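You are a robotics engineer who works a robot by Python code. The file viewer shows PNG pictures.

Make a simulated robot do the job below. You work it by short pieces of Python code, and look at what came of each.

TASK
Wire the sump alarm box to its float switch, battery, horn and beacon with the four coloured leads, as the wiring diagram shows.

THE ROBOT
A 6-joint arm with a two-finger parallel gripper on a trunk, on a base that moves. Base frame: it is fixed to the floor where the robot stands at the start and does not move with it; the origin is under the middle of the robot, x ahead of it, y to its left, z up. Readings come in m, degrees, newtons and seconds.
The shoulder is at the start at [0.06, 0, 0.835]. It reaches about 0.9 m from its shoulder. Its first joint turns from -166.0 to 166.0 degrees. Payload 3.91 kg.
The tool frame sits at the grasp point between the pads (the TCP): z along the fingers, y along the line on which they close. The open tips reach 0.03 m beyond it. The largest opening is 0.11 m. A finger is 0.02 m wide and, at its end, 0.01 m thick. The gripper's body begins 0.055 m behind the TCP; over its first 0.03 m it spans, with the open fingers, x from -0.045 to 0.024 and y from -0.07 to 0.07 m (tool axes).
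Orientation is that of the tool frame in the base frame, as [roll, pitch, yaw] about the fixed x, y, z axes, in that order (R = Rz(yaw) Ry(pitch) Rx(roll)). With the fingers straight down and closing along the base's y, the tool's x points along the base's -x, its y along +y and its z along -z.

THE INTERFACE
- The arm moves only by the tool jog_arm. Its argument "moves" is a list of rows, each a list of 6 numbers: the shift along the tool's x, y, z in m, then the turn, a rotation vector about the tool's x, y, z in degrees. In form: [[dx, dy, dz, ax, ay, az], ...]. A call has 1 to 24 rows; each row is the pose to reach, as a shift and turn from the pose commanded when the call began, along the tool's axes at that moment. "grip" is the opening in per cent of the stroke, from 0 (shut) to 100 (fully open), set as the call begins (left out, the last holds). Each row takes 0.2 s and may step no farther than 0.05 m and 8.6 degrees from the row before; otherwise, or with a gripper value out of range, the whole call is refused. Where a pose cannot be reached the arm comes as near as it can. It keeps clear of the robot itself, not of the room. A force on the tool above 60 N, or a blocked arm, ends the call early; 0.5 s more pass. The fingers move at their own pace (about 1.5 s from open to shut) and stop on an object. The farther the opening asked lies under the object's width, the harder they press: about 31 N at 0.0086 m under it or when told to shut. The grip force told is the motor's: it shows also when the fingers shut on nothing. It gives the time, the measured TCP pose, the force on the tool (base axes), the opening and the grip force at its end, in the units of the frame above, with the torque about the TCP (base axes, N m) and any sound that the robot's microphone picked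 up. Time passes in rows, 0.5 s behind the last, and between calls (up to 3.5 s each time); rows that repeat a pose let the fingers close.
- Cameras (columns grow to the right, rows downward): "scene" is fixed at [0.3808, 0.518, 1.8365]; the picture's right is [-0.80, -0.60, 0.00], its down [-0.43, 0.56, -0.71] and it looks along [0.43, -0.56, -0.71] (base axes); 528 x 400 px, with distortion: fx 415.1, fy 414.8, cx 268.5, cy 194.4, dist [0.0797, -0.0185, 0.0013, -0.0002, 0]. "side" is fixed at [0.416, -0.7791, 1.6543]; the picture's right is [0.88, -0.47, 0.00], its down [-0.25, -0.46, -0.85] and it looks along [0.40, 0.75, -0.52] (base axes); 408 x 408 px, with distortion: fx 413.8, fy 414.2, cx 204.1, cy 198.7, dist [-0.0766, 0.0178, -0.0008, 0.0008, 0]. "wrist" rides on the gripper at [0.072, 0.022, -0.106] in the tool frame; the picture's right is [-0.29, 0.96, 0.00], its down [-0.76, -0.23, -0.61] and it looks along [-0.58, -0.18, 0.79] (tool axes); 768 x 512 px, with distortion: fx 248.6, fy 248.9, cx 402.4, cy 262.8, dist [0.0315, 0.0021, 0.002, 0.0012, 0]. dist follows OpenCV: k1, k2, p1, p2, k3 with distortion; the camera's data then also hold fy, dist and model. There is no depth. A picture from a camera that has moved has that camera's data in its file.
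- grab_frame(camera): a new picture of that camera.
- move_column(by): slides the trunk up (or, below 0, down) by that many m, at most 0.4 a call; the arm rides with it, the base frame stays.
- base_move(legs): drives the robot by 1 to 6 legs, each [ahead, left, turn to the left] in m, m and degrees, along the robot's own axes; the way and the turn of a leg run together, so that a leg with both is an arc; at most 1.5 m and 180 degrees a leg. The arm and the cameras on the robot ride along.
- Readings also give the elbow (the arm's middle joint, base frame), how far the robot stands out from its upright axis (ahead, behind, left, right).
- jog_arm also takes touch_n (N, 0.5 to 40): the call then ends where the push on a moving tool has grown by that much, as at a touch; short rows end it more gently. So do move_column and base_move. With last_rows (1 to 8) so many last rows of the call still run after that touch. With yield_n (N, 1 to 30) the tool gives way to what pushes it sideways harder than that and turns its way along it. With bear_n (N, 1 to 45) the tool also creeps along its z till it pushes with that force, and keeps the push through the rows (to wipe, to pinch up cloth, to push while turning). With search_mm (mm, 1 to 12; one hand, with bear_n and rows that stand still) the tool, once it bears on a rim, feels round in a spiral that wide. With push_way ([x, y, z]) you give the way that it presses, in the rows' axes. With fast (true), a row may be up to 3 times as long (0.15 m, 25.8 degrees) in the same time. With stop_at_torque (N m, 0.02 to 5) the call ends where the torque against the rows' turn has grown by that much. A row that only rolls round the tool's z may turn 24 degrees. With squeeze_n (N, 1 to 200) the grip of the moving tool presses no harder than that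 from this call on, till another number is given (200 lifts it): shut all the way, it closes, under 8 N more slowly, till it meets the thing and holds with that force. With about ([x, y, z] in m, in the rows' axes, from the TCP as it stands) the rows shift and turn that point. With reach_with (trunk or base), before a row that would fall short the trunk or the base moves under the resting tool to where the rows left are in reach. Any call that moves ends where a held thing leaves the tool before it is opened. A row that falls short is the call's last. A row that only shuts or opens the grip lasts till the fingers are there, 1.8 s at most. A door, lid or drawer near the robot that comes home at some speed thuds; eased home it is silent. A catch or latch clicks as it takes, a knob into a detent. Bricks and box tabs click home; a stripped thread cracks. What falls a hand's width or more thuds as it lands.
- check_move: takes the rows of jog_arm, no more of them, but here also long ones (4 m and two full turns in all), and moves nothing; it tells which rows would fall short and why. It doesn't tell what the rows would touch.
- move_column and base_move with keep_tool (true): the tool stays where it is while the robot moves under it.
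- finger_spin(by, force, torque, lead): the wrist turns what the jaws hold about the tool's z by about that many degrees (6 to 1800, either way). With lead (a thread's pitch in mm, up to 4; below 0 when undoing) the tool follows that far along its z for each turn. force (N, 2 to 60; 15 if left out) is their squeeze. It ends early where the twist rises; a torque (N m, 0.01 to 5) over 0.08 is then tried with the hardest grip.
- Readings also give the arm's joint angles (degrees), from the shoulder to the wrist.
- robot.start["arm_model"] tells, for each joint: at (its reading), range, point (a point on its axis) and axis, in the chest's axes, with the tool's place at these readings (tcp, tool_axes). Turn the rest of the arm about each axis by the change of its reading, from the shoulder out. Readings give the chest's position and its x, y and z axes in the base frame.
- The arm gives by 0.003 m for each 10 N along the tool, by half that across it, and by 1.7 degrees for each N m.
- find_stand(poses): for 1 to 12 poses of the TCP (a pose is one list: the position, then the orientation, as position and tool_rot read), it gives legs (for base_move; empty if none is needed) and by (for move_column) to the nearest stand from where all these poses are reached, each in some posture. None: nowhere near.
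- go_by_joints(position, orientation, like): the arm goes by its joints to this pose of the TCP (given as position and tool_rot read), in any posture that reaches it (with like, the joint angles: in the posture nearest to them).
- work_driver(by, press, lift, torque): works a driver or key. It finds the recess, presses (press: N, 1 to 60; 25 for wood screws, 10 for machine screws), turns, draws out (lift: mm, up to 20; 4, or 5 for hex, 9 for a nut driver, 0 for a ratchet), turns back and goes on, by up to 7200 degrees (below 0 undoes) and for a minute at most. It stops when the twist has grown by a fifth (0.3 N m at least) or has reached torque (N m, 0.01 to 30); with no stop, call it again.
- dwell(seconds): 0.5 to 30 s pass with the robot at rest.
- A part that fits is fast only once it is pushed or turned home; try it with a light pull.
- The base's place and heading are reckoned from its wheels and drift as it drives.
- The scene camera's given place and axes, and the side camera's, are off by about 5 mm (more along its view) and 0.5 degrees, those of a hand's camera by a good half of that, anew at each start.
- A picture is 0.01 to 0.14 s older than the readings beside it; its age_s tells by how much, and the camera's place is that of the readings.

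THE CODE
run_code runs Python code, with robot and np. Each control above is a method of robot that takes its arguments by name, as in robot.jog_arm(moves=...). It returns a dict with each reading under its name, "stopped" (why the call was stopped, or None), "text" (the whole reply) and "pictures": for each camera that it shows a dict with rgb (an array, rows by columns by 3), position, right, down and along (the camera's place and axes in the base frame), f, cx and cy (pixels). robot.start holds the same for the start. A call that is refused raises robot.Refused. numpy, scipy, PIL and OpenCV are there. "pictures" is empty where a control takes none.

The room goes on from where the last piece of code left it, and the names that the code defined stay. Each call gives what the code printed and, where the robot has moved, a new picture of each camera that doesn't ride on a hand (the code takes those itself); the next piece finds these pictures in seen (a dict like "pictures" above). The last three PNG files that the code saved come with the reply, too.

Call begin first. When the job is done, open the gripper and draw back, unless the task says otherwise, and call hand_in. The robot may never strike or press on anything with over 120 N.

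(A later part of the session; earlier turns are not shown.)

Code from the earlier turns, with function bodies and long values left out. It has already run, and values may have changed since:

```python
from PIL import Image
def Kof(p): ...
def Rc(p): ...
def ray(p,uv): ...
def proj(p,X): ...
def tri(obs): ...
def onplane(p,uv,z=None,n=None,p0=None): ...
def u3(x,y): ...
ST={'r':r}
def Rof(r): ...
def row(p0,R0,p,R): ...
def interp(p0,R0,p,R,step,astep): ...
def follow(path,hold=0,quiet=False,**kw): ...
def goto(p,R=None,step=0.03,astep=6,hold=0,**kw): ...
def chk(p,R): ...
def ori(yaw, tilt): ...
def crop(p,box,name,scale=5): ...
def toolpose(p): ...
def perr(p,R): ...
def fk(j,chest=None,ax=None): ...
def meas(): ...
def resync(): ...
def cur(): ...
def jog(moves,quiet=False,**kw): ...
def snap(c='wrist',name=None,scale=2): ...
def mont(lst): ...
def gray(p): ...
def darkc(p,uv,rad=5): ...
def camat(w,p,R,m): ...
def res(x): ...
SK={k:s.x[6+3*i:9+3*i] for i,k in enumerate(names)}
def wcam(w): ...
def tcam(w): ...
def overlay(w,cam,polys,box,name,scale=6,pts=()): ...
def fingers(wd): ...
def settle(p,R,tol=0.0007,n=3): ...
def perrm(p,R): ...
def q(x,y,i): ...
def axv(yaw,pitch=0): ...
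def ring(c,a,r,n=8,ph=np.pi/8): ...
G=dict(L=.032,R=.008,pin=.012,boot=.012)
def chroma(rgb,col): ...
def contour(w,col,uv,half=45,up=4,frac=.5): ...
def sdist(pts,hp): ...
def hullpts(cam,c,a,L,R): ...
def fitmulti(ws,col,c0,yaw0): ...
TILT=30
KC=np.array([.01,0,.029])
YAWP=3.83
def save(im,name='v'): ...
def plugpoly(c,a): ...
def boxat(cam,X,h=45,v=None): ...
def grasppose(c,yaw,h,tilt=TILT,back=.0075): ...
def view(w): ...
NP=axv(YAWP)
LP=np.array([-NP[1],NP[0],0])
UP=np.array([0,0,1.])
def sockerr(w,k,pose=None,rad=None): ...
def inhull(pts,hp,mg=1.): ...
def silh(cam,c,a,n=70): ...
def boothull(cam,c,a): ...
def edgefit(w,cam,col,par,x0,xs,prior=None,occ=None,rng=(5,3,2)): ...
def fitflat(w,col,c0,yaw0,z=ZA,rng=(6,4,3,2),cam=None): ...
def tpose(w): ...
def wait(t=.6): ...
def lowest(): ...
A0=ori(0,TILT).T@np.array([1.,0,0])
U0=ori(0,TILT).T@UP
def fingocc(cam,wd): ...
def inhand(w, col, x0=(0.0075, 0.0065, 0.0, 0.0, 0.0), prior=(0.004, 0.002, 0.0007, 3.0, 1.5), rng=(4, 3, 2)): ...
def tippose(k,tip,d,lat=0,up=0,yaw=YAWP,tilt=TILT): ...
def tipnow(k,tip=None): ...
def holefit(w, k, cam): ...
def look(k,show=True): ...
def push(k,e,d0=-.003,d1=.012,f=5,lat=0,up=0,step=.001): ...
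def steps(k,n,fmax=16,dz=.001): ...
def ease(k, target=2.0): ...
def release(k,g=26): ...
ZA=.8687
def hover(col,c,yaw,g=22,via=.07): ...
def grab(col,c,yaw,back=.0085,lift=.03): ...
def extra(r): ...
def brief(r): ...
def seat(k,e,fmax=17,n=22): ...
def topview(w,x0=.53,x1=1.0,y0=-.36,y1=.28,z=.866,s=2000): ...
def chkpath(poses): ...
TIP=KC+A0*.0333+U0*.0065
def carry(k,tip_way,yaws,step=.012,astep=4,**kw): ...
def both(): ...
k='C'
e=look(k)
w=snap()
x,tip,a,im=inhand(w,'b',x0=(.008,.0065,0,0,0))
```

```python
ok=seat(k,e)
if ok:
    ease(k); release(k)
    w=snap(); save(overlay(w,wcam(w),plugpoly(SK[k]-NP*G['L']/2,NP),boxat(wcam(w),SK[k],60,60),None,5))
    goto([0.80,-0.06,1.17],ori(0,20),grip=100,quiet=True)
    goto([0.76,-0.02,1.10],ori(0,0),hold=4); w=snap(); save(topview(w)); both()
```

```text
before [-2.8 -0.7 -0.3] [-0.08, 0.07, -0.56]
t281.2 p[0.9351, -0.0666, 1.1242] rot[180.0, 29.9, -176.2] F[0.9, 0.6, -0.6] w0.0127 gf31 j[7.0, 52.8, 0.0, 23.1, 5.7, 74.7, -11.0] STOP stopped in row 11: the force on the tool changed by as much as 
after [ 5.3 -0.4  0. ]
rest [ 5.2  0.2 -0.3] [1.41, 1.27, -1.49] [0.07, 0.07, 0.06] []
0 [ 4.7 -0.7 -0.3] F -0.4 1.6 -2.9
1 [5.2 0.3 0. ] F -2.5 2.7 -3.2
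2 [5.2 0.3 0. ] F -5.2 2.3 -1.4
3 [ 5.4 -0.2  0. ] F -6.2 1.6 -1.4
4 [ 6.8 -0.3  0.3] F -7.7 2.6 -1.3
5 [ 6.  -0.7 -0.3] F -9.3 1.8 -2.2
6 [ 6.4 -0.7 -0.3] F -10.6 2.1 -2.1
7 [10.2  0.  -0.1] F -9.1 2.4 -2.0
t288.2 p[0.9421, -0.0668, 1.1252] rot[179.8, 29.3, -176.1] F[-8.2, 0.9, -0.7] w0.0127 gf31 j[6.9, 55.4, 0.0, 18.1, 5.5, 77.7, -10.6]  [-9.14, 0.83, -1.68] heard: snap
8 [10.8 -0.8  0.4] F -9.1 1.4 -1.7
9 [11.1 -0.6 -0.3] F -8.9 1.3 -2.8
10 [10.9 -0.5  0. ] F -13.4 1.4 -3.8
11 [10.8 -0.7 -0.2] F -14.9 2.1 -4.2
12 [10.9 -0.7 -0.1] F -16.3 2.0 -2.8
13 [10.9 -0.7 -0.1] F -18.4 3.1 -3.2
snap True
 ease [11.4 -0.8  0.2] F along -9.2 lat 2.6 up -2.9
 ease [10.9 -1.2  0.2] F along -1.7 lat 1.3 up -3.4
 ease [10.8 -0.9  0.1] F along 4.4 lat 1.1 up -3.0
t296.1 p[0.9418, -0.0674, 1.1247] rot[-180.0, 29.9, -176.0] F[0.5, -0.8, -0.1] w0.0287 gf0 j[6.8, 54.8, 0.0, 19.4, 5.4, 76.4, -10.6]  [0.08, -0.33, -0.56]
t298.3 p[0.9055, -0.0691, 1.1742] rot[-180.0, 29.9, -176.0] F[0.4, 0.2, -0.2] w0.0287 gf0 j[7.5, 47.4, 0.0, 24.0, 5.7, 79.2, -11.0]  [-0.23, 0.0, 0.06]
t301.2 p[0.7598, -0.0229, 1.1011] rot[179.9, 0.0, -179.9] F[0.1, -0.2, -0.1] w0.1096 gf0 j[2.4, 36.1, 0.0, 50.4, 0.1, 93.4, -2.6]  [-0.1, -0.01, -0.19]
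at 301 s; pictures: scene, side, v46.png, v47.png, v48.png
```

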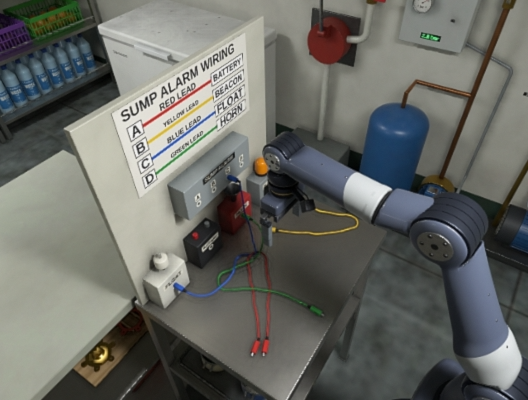

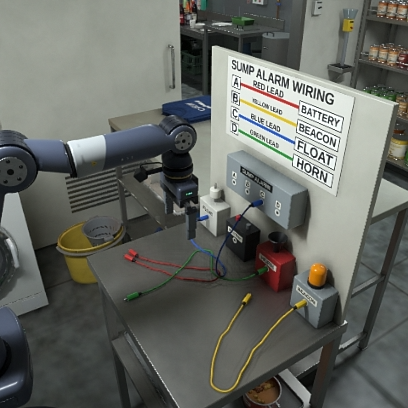

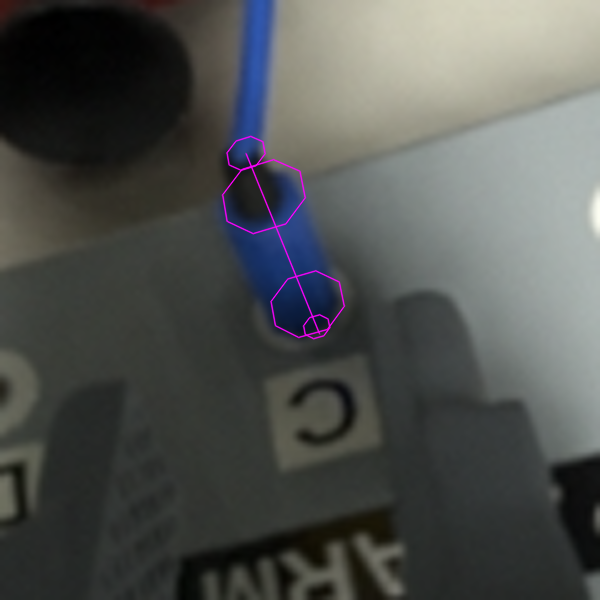

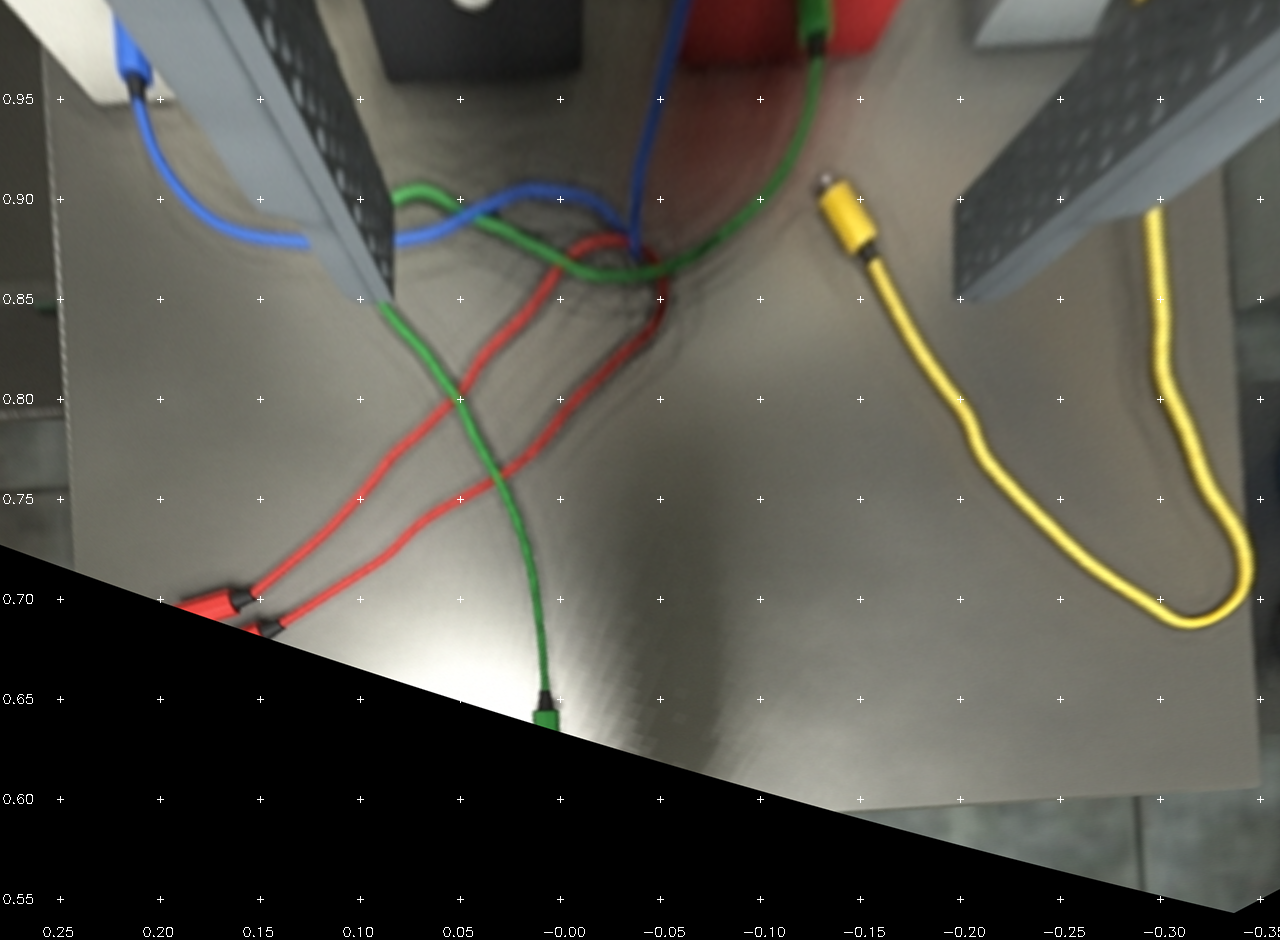

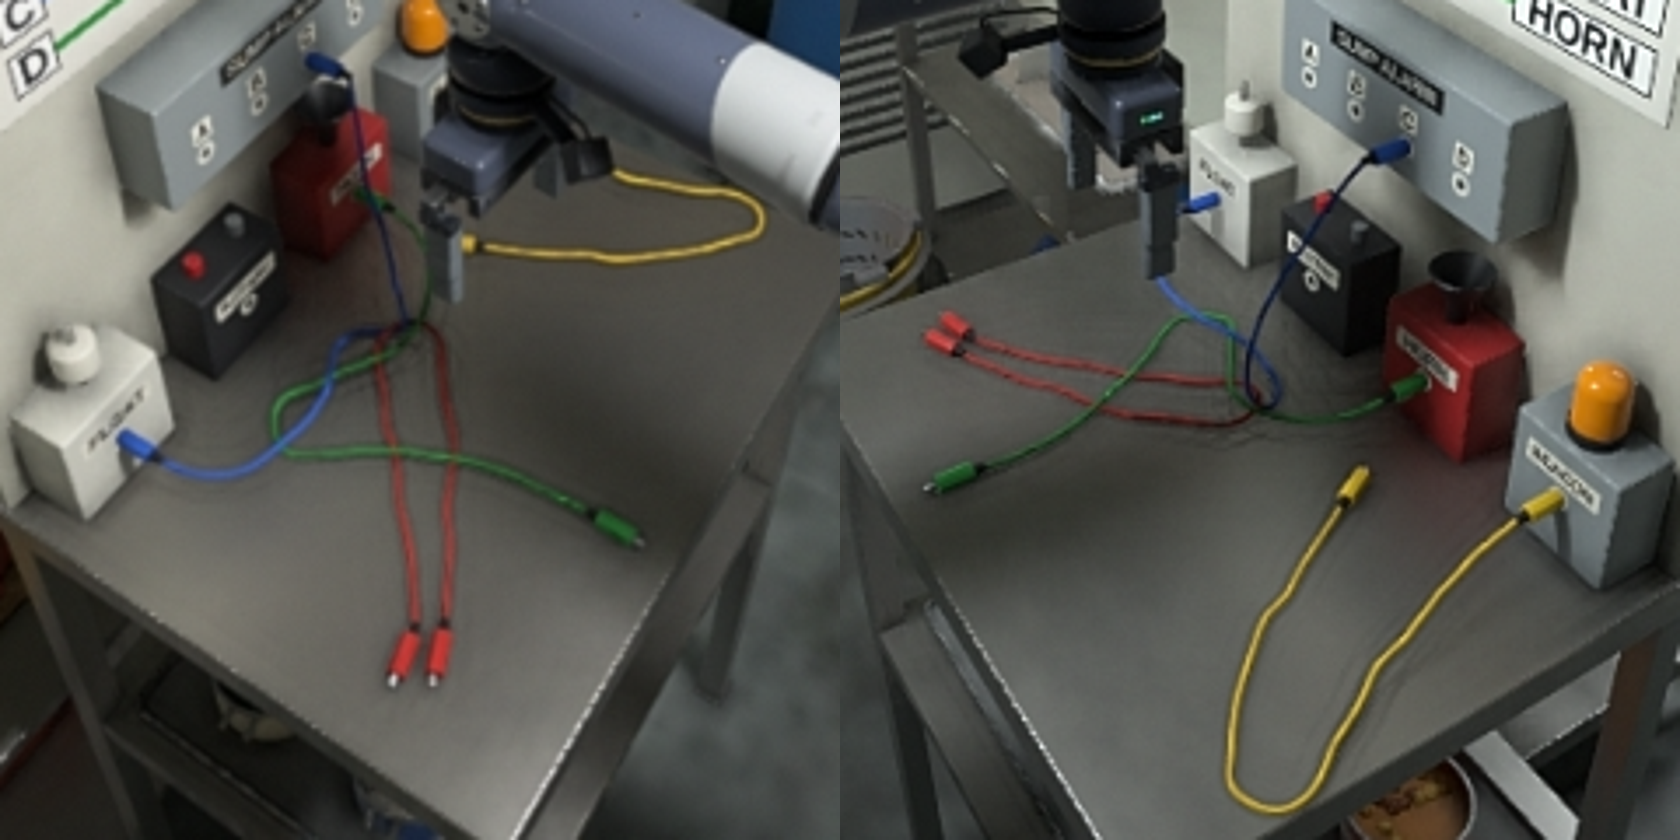

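```python
goto([0.80,-0.16,1.03],ori(30,20),grip=22,quiet=True)
c,yaw=hover('y',np.array([.893,-.142,ZA]),33,g=22,via=.03)
```

```text
t306.6 p[0.8809, -0.1492, 0.9233] rot[179.9, 30.1, -146.8] F[0.7, 0.4, 0.4] w0.0242 gf0 j[20.0, 56.6, 0.0, 50.9, 28.7, 57.0, -65.9]  [0.18, -0.19, -0.17]
plug [ 0.8891 -0.1425  0.8687] yaw 31.2 res 0.23
at 307 s; pictures: scene, side, v49.png, v50.png
```

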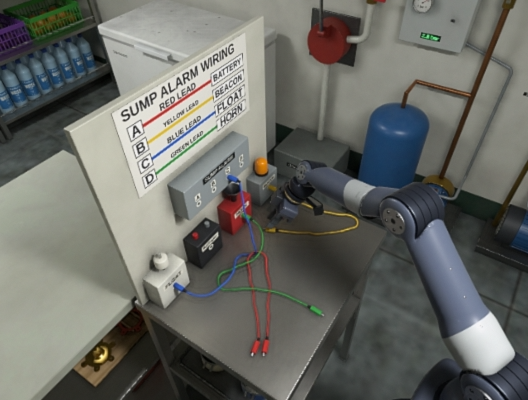

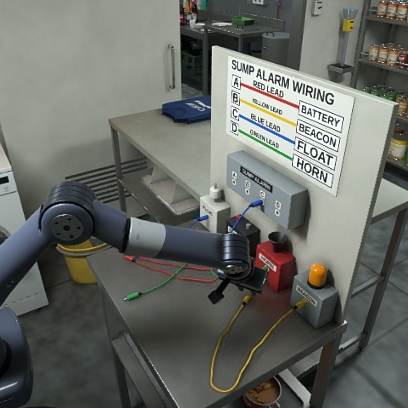

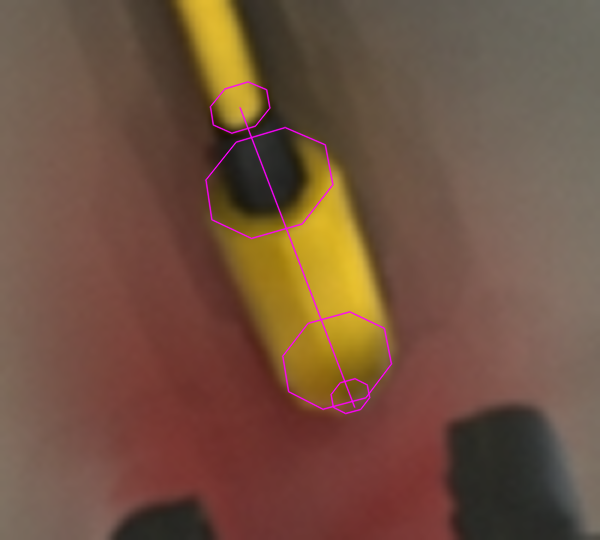

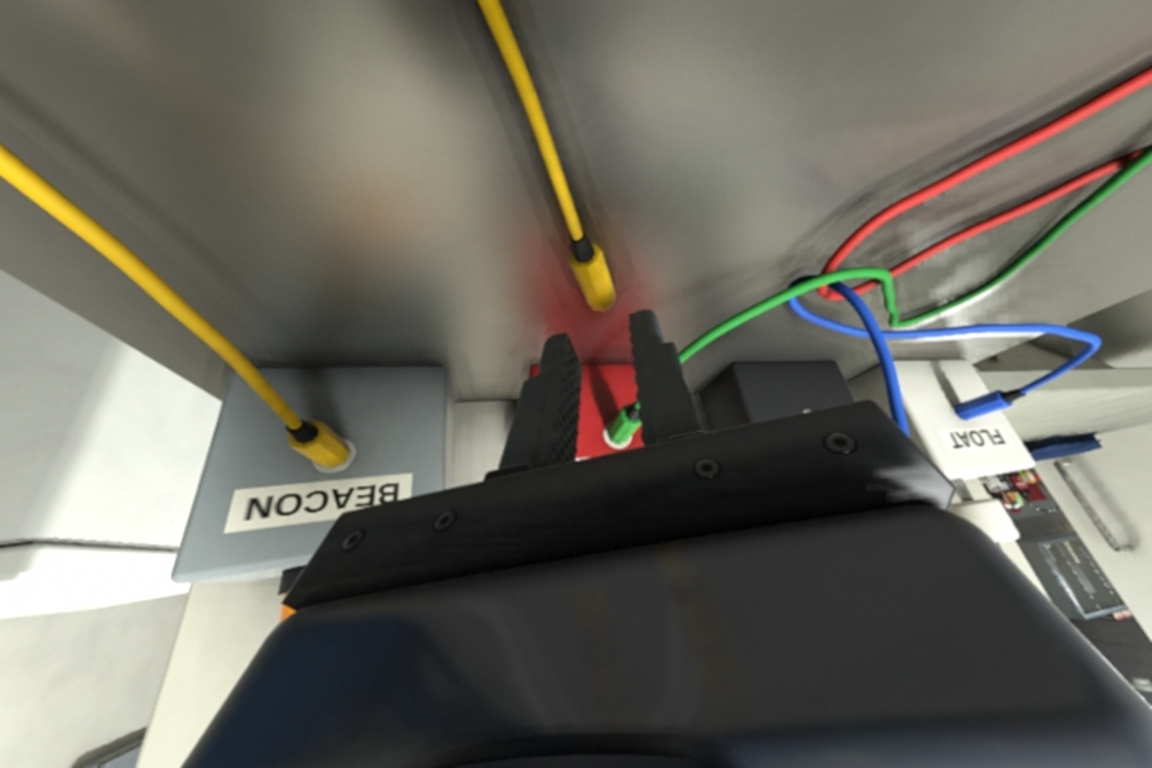

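```python
tip=grab('y',np.array([.8898,-.1422,ZA]),31.6,lift=.02)
```

```text
t310.8 p[0.8771, -0.1495, 0.8911] rot[179.7, 30.0, -148.4] F[1.0, 0.2, 0.9] w0.0242 gf0 j[20.0, 58.0, 0.0, 54.1, 29.9, 52.4, -67.0] STOP stopped in row 10: the force on the tool changed by as much as 
low -0.0014
t313.0 p[0.8765, -0.1478, 0.8915] rot[179.6, 30.3, -148.4] F[-0.2, -0.5, 0.1] w0.0121 gf32 j[20.1, 57.9, 0.0, 54.3, 30.4, 52.3, -67.5]  [0.21, -0.22, 0.01]
t314.3 p[0.8771, -0.149, 0.9114] rot[179.6, 30.3, -148.4] F[-0.4, -0.5, 0.0] w0.0121 gf31 j[20.1, 56.4, 0.0, 53.5, 29.6, 54.4, -66.0]  [-0.39, -0.06, 0.36]
inhand along 8.2 up 6.6 side -0.1 pitch -0.1 yaw 0.6 res 0.18 tip rel [33.2  6.5  0.2]
at 314 s; pictures: scene, side, v51.png
```

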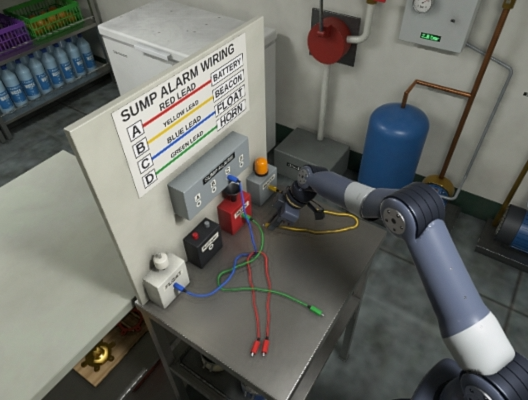

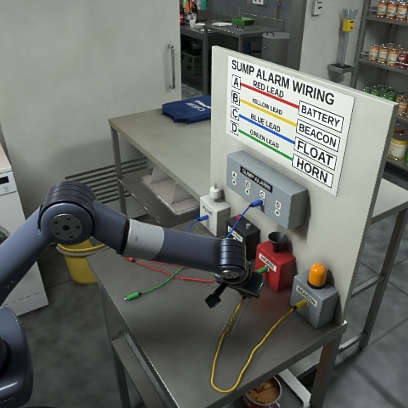

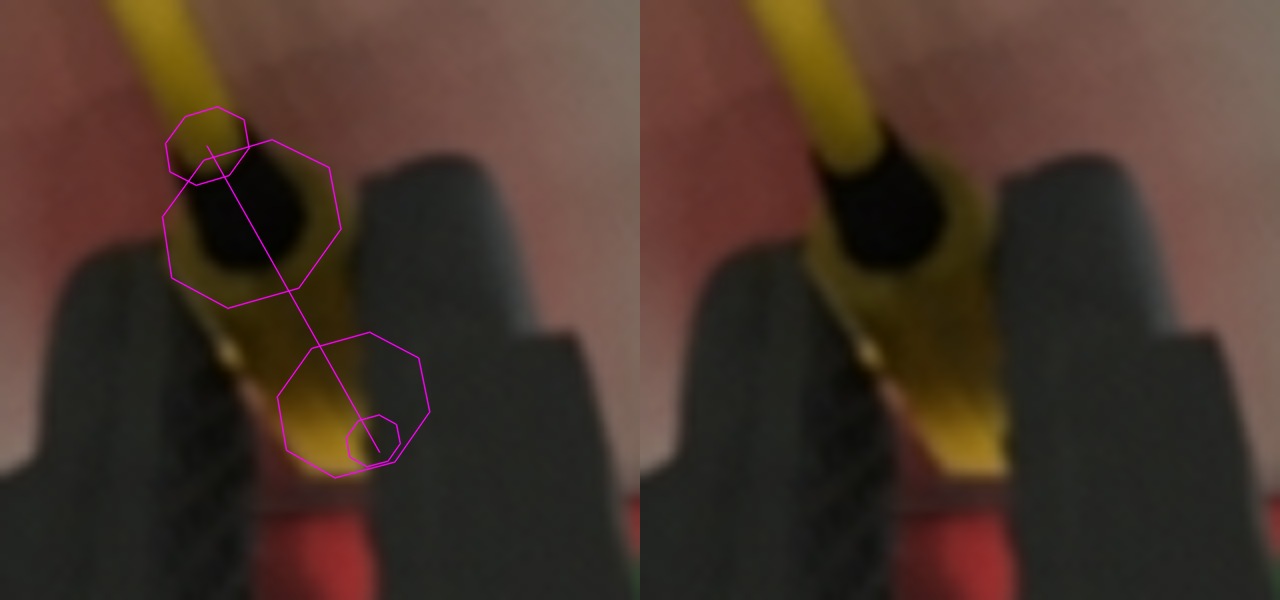

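```python
TIP=KC+A0*.0337+U0*.0065
k='B'
carry(k,[[0.86,-0.16,0.96],[0.85,-0.14,1.06],[0.86,-0.08,1.10],[0.875,0.0,1.10],SK[k]-NP*.04+LP*.012-UP*.005],[25,20,15,YAWP,YAWP],step=.005,touch_n=5)
w=snap(); save(view(w))
if not ST['r']['stopped']:
    e=look(k); w=snap(); x,tip,a,im=inhand(w,'y',x0=(.008,.0065,0,0,0)); save(im)
```

```text
t333.3 p[0.8857, 0.0022, 1.1203] rot[180.0, 30.4, -176.0] F[-0.2, -0.2, 0.0] w0.0121 gf31 j[0.5, 40.1, 0.0, 46.0, 2.6, 63.6, -5.1]  
offset by command: lat 0.4 up -0.1; by readings: lat 0.1 up 0.4 along by readings [-9.2  8.9 -4.9]
inhand along 7.8 up 6.6 side -0.3 pitch -1.4 yaw -0.2 res 0.24 tip rel [32.8  6.1 -0.4]
at 336 s; pictures: scene, side, v52.png, v53.png, v54.png
```

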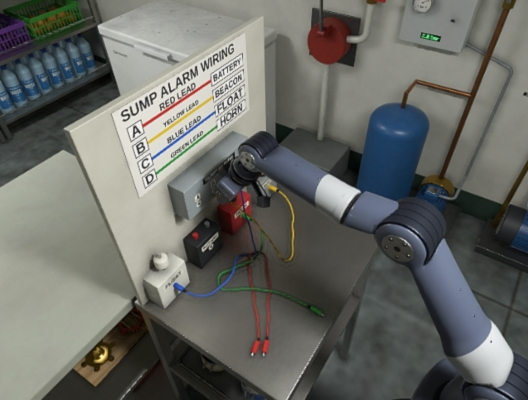

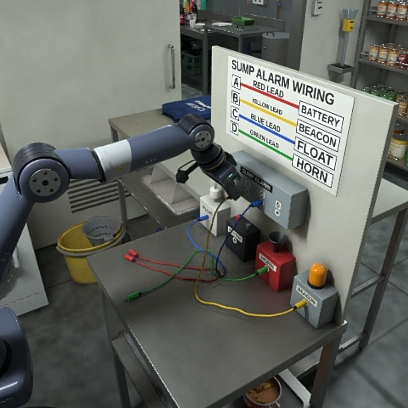

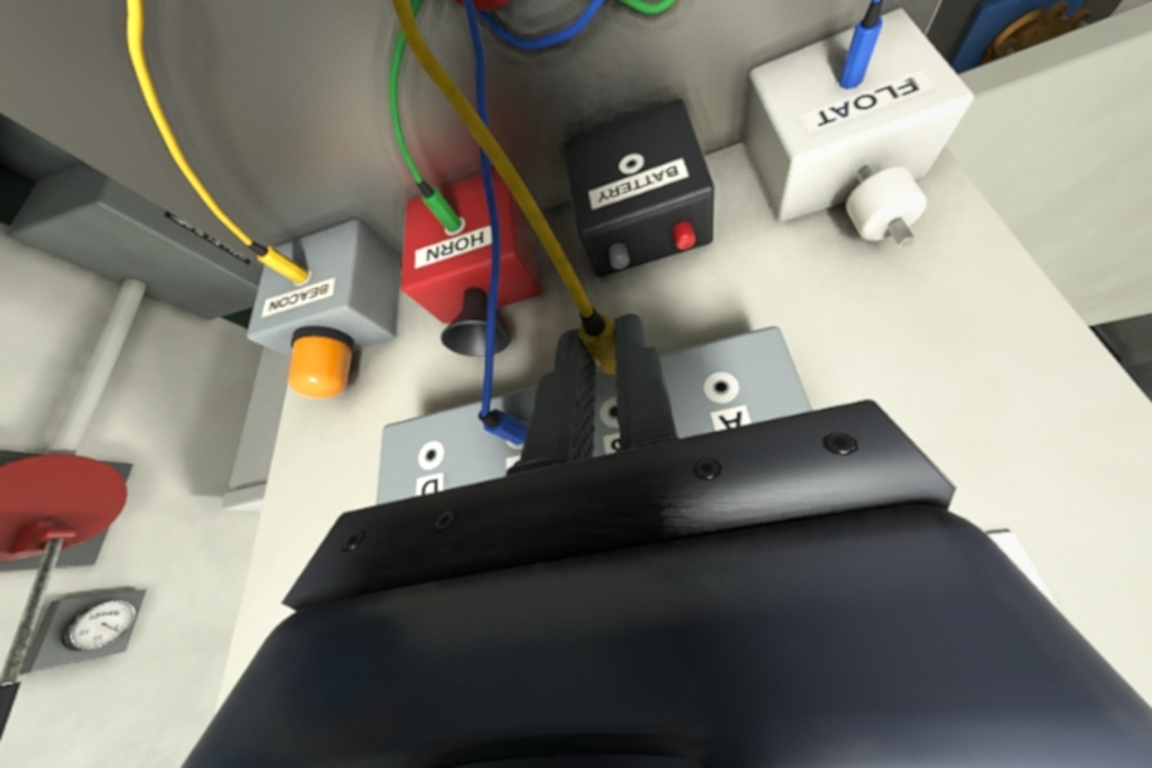

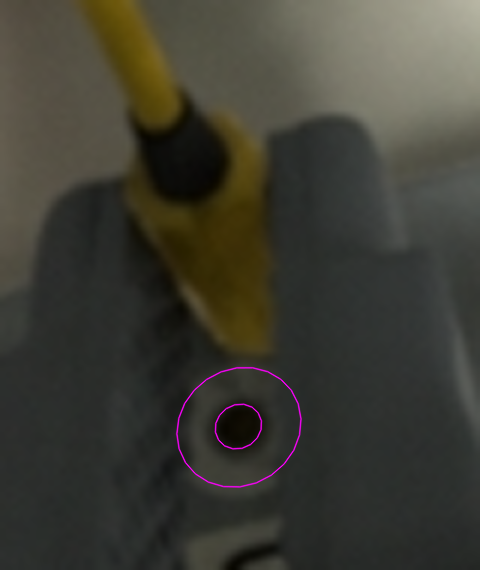

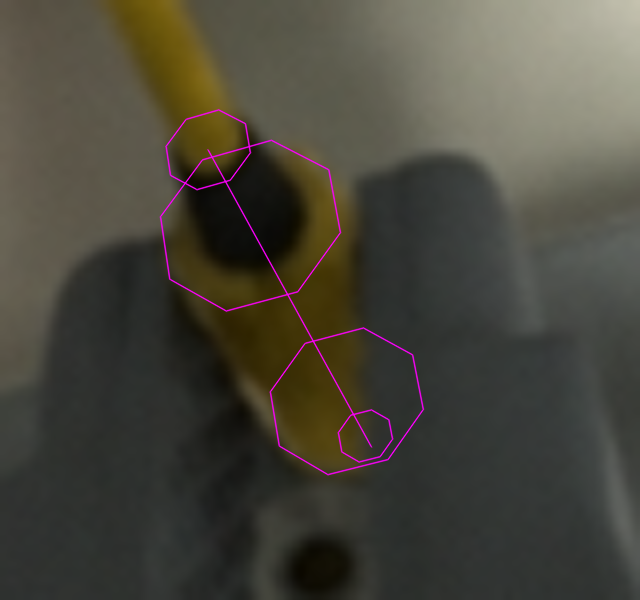

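```python
ok=seat(k,e)
if ok:
    ease(k); release(k)
    w=snap(); save(overlay(w,wcam(w),plugpoly(SK[k]-NP*G['L']/2,NP),boxat(wcam(w),SK[k],60,60),None,5))
    goto([0.78,0.0,1.18],ori(0,20),quiet=True)
    goto([0.70,0.02,1.10],ori(0,0),grip=100,hold=6); w=snap(); save(topview(w)); both()
```

```text
before [-1.5  1.   0.3] [0.13, -0.09, -0.14]
t339.1 p[0.9276, -0.008, 1.1243] rot[180.0, 30.4, -176.0] F[0.9, 1.2, 0.1] w0.0128 gf31 j[1.4, 49.0, 0.0, 30.0, 3.0, 70.6, -5.7] STOP stopped in row 6: the force on the tool changed by as much as  
after [ 1.5 -0.5  0.5]
rest [ 1.5 -0.5  0.5] [-0.15, 0.66, 0.38] [-0.01, -0.01, 0.01] []
0 [ 2.  -0.7  0.2] F -1.5 0.6 0.0
1 [3.1 0.1 0.9] F -2.8 1.4 -0.6
2 [ 3.5 -0.3  0.2] F -2.9 0.4 -0.7
3 [3.7 0.3 1. ] F -4.3 0.3 -0.2
4 [ 4.9 -0.3 -0.1] F -5.6 0.7 -0.2
5 [ 4.9 -0.3 -0.1] F -5.7 0.8 -0.3
6 [ 4.6 -0.8  0.2] F -7.2 1.8 -0.4
7 [ 5.8 -0.5  0.5] F -9.1 1.1 -0.7
8 [ 5.9 -0.5  0.1] F -10.4 1.0 -1.5
9 [ 6.7 -0.1  0.4] F -11.4 0.3 -1.5
10 [ 8.2 -0.6  0.6] F -9.1 1.2 -0.7
t348.0 p[0.9357, -0.0051, 1.1238] rot[-179.9, 29.8, -176.5] F[-9.4, 0.0, 0.2] w0.0128 gf31 j[1.2, 52.0, 0.0, 24.5, 2.6, 73.9, -4.9]  [-9.36, 0.52, -0.44] heard: snap
11 [9.7 0.2 0.3] F -9.3 1.1 -0.4
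12 [10.   0.2  0.7] F -8.6 1.1 -0.4
13 [10.   0.2  0.7] F -10.7 0.8 -1.4
14 [10.2  0.7 -0.2] F -12.8 -0.1 -1.6
15 [10.4  0.1  0.2] F -18.6 1.7 -3.7
snap True
 ease [10.6 -0.1  0.5] F along -9.3 lat 1.7 up -0.4
 ease [10.2  0.2  0.6] F along 0.7 lat 2.0 up -0.5
 ease [10.1  0.2  0.5] F along 5.7 lat 1.3 up -0.1
t355.2 p[0.9356, -0.0069, 1.125] rot[-179.9, 30.1, -176.2] F[-0.4, -0.2, 1.2] w0.0287 gf0 j[1.2, 51.4, 0.0, 25.5, 2.5, 72.9, -5.1]  [0.03, 0.4, -0.36]
t357.4 p[0.8997, -0.0079, 1.1742] rot[-179.9, 30.0, -176.2] F[0.2, -0.6, 0.8] w0.0287 gf0 j[1.5, 44.5, 0.0, 29.1, 2.7, 76.3, -5.2]  [-0.08, -0.09, 0.63]
t360.9 p[0.6997, 0.0211, 1.0997] rot[180.0, -0.2, 180.0] F[0.7, -0.1, 0.7] w0.1097 gf0 j[-2.6, 25.9, 0.0, 66.0, 0.0, 88.1, 2.7]  [-0.23, -0.04, -0.22]
at 361 s; pictures: scene, side, v55.png, v56.png, v57.png
```

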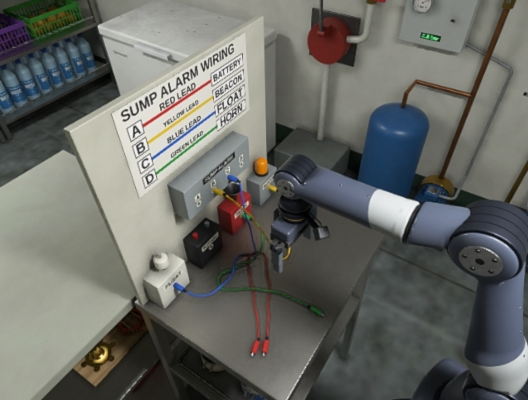

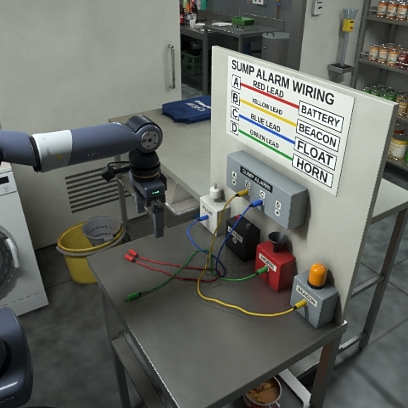

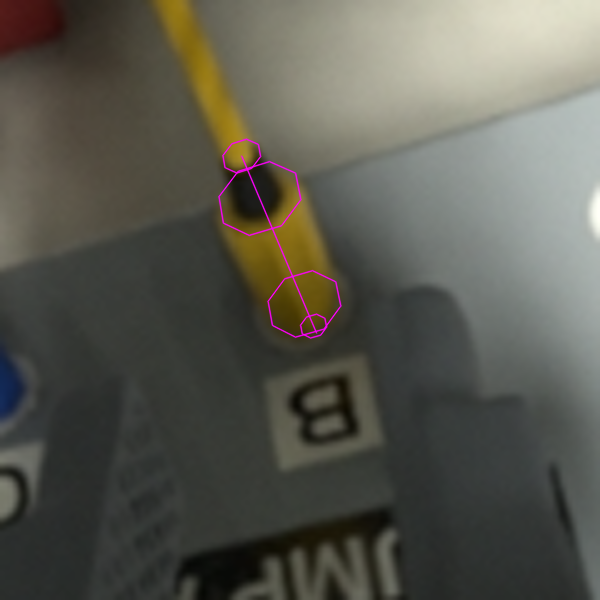

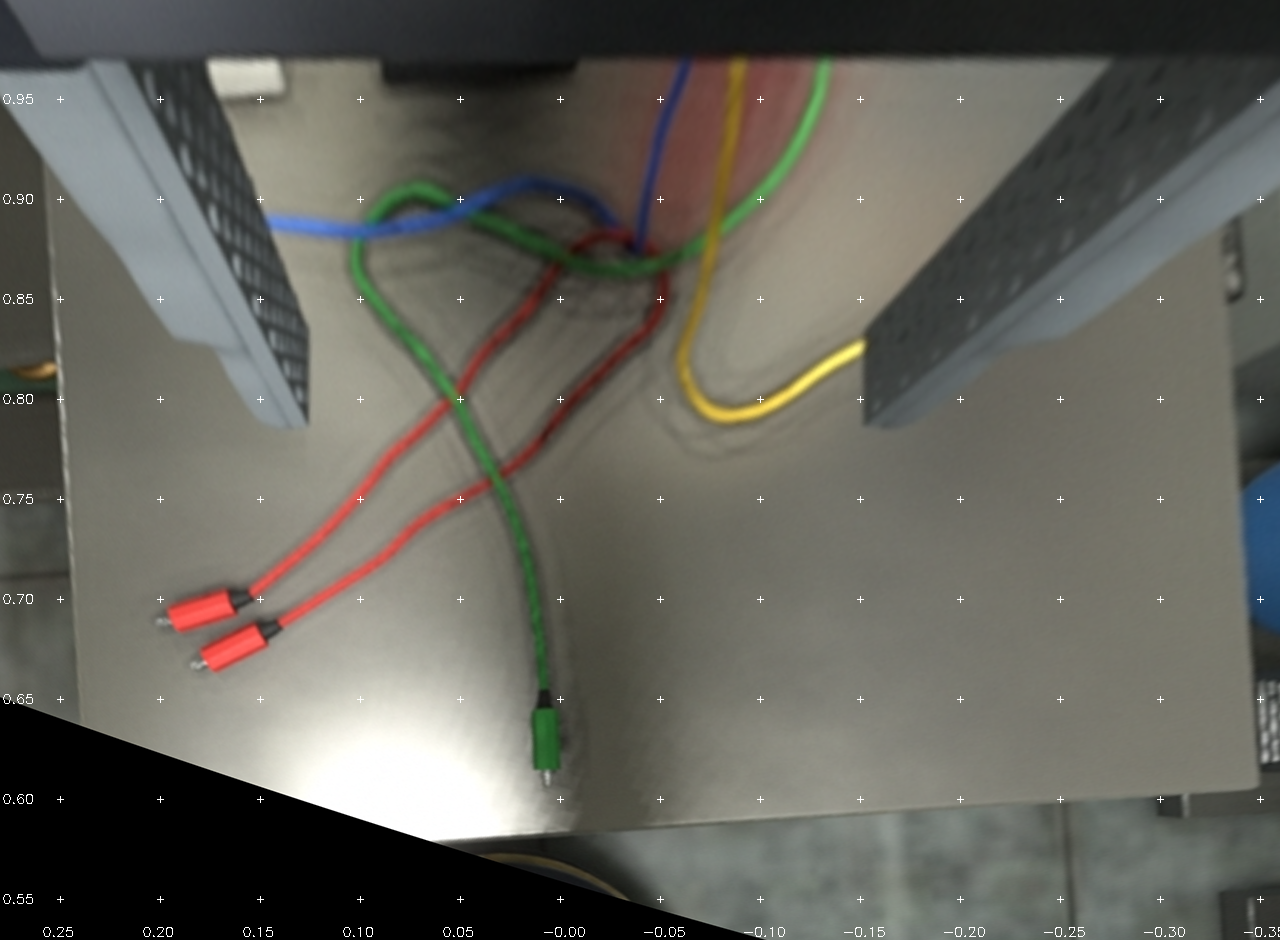

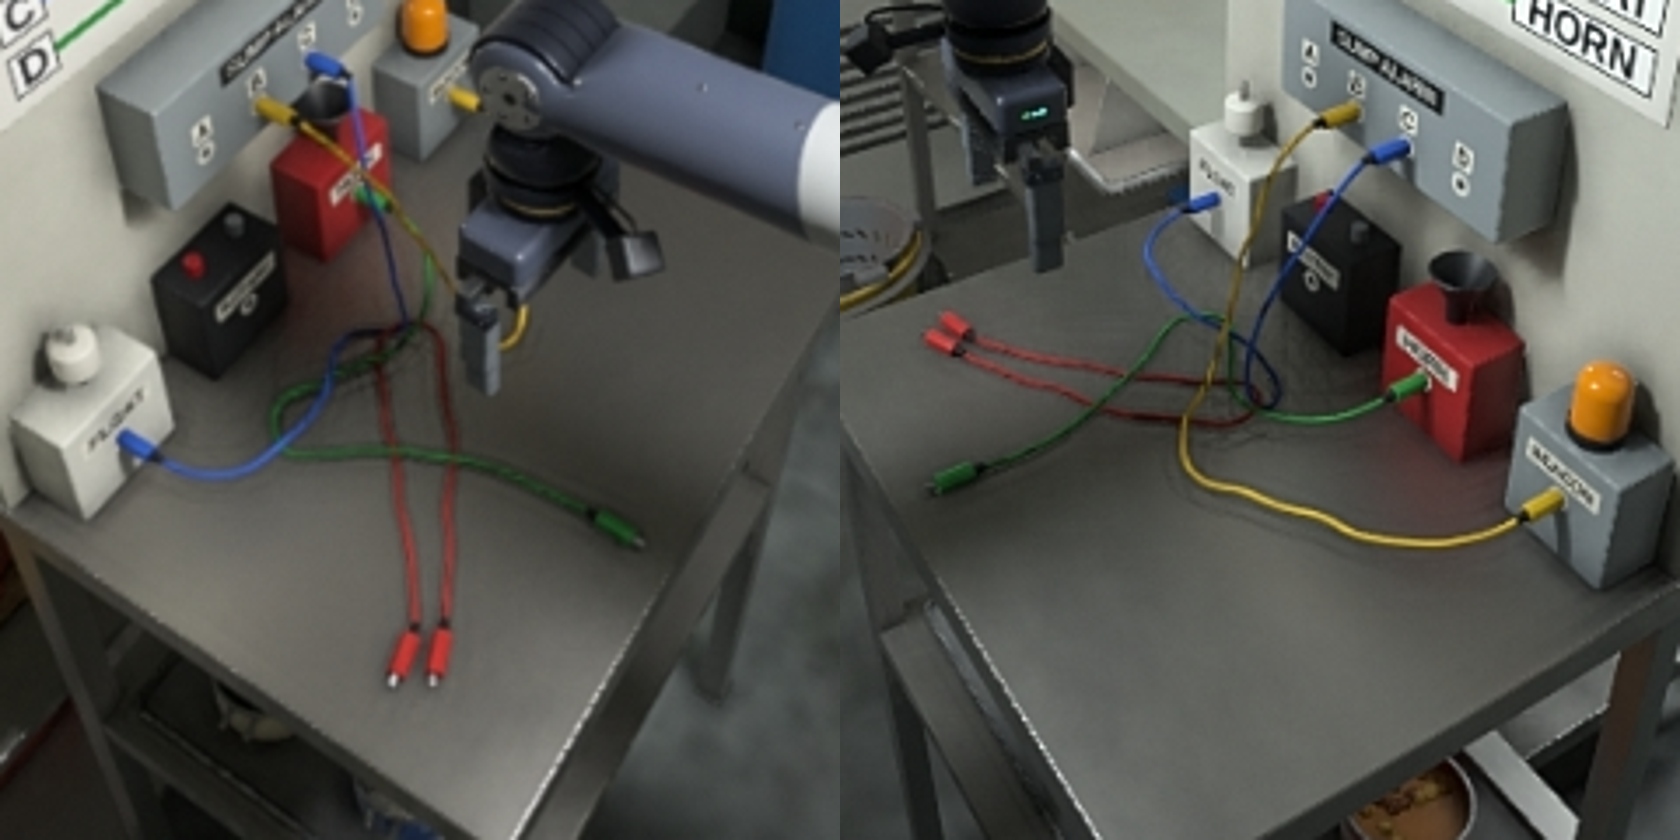

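```python
goto([0.665,0.01,0.98],ori(0,0),grip=27,hold=5); w=snap()
cg2,yg2,im2=fitflat(w,'g',np.array([.630,.007,ZA]),182,z=ZA); save(im2)
for yw in (-169,-166,-163):
    chkpath([([0.65,0.0,0.98],ori(-90,10)),grasppose(cg2,yw,.07),grasppose(cg2,yw,-.006)])
```

```text
t363.0 p[0.6643, 0.011, 0.9827] rot[-179.9, -0.4, 180.0] F[-0.2, -0.6, -0.2] w0.0302 gf0 j[-1.5, 26.3, 0.0, 86.6, -0.1, 67.5, 1.6]  [-0.17, -0.46, -0.17]
plug [0.6313 0.0074 0.8687] yaw 182.6 res 0.23
every row is in reach
every row is in reach
every row is in reach
at 363 s; pictures: scene, side, v58.png
```

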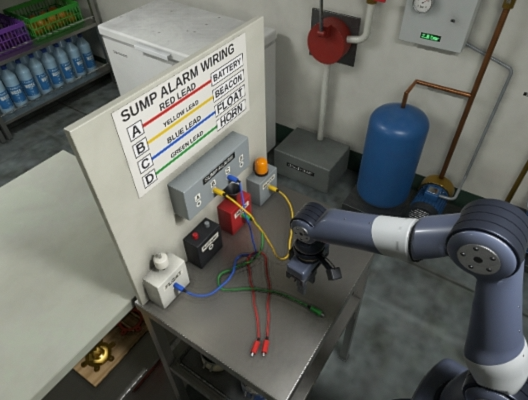

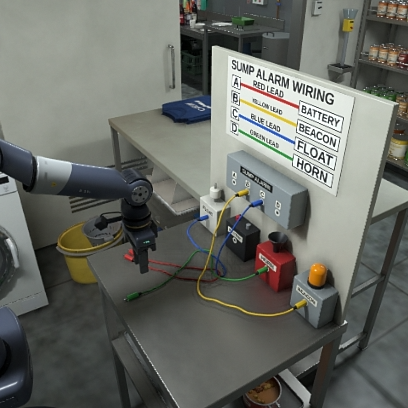

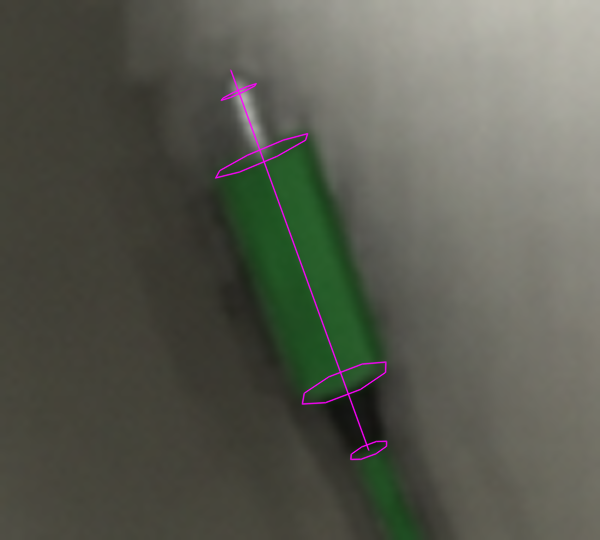

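```python
goto([0.65,0.0,0.97],ori(-90,10),quiet=True)
p,R=grasppose(cg2,-166,.06); goto(p,R,quiet=True)
p,R=grasppose(cg2,-166,.028); goto(p,R,step=.015,hold=6)
w=snap(); c,yaw,im=fitflat(w,'g',cg2,yg2,z=ZA); save(im); print(c-cg2)
if np.linalg.norm(c-cg2)<.004: tip=grab('g',(c+cg2)/2,-166,lift=.012)
```

```text
t371.5 p[0.6422, 0.0127, 0.923] rot[179.9, 30.3, 13.8] F[0.3, 0.2, 0.5] w0.0302 gf0 j[-4.3, 44.1, 0.0, 74.6, -5.1, 91.2, 171.5]  [0.04, 0.0, -0.08]
plug [0.6316 0.0078 0.8687] yaw 182.5 res 0.23
[0.0003 0.0004 0.    ]
t375.9 p[0.6446, 0.0126, 0.8916] rot[179.9, 30.3, 13.8] F[-0.3, -0.2, 0.3] w0.0302 gf0 j[-4.2, 47.1, 0.0, 75.5, -5.1, 87.2, 171.8] STOP stopped in row 12: the force on the tool changed by as much as 
low -0.0014
t378.0 p[0.6424, 0.0126, 0.8922] rot[179.9, 30.4, 13.8] F[-0.6, 0.3, 0.2] w0.0128 gf31 j[-4.2, 47.0, 0.0, 75.5, -5.1, 87.4, 171.9]  [-0.2, 0.08, 0.16]
t378.9 p[0.6453, 0.0121, 0.9045] rot[179.9, 30.4, 13.8] F[0.0, 0.4, -0.8] w0.0128 gf31 j[-4.3, 46.0, 0.0, 75.0, -5.1, 89.0, 171.8]  [0.23, 0.13, -0.11]
inhand along 8.1 up 6.4 side 0.0 pitch -1.1 yaw -0.3 res 0.23 tip rel [33.1  6.  -0.1]
at 379 s; pictures: scene, side, v59.png, v60.png
```

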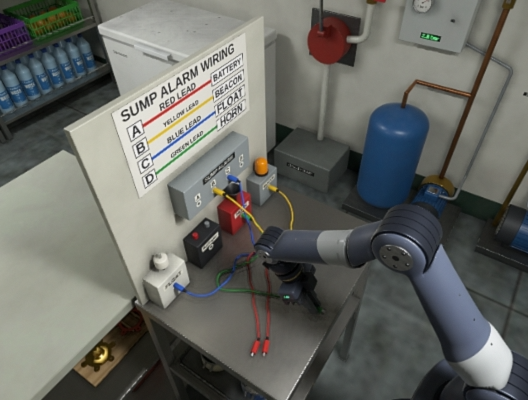

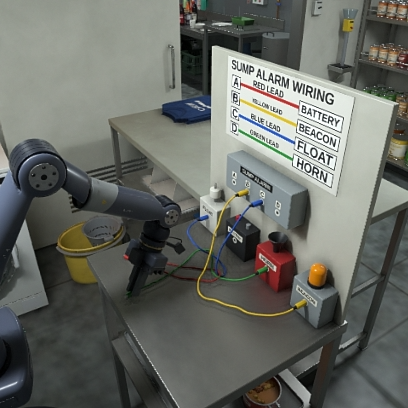

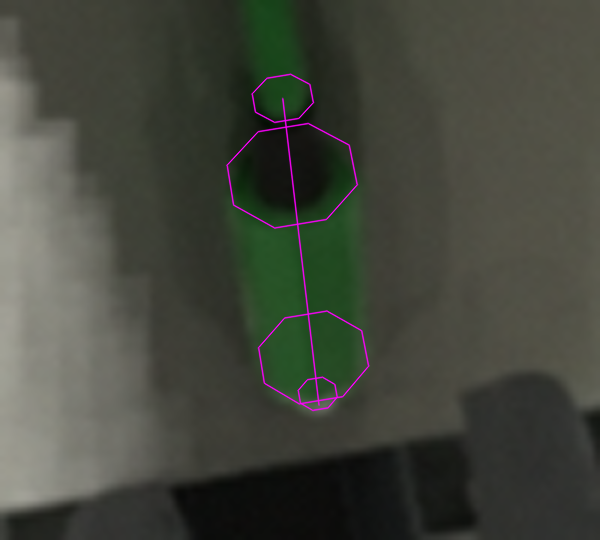

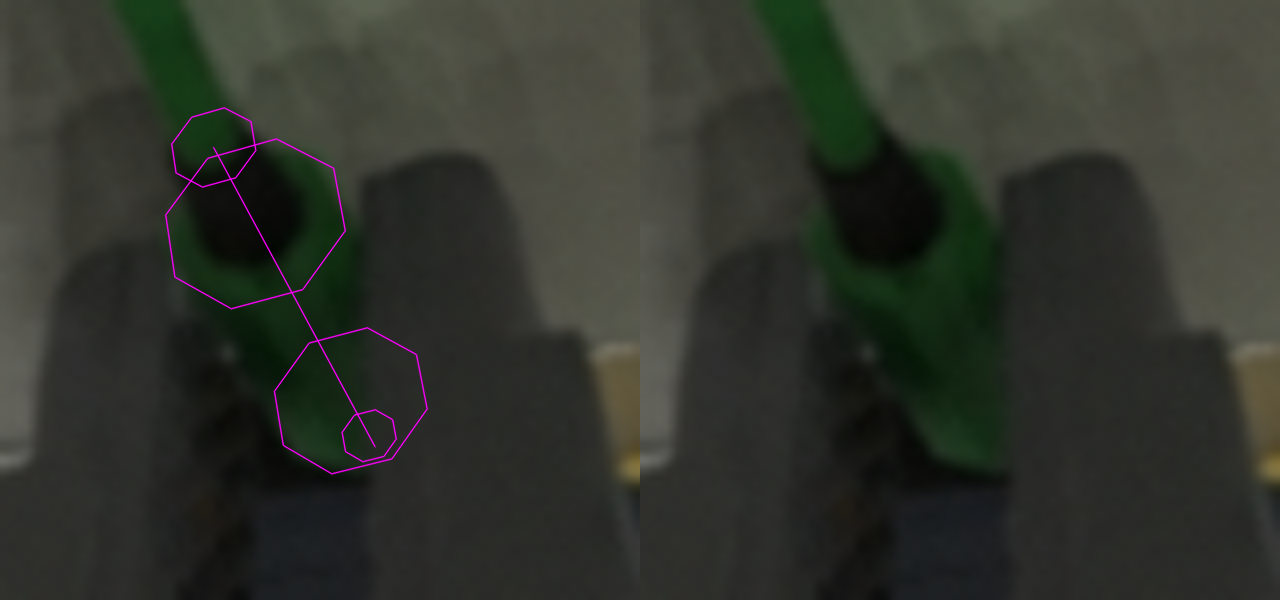

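```python
TIP=KC+A0*.0336+U0*.0063
k='D'
carry(k,[[0.61,-0.08,0.89],[0.635,-0.17,0.90],[0.68,-0.22,0.95],[0.74,-0.20,1.05]],[-130,-90,-50,-20],step=.005,touch_n=5)
both(); save(view(snap()))
```

```text
t396.5 p[0.6993, -0.1863, 1.0731] rot[-180.0, 30.1, 159.7] F[0.2, 1.2, -0.4] w0.0127 gf30 j[22.1, 17.8, 0.0, 86.2, 1.2, 46.0, -2.3]
at 397 s; pictures: scene, side, v61.png, v62.png
```

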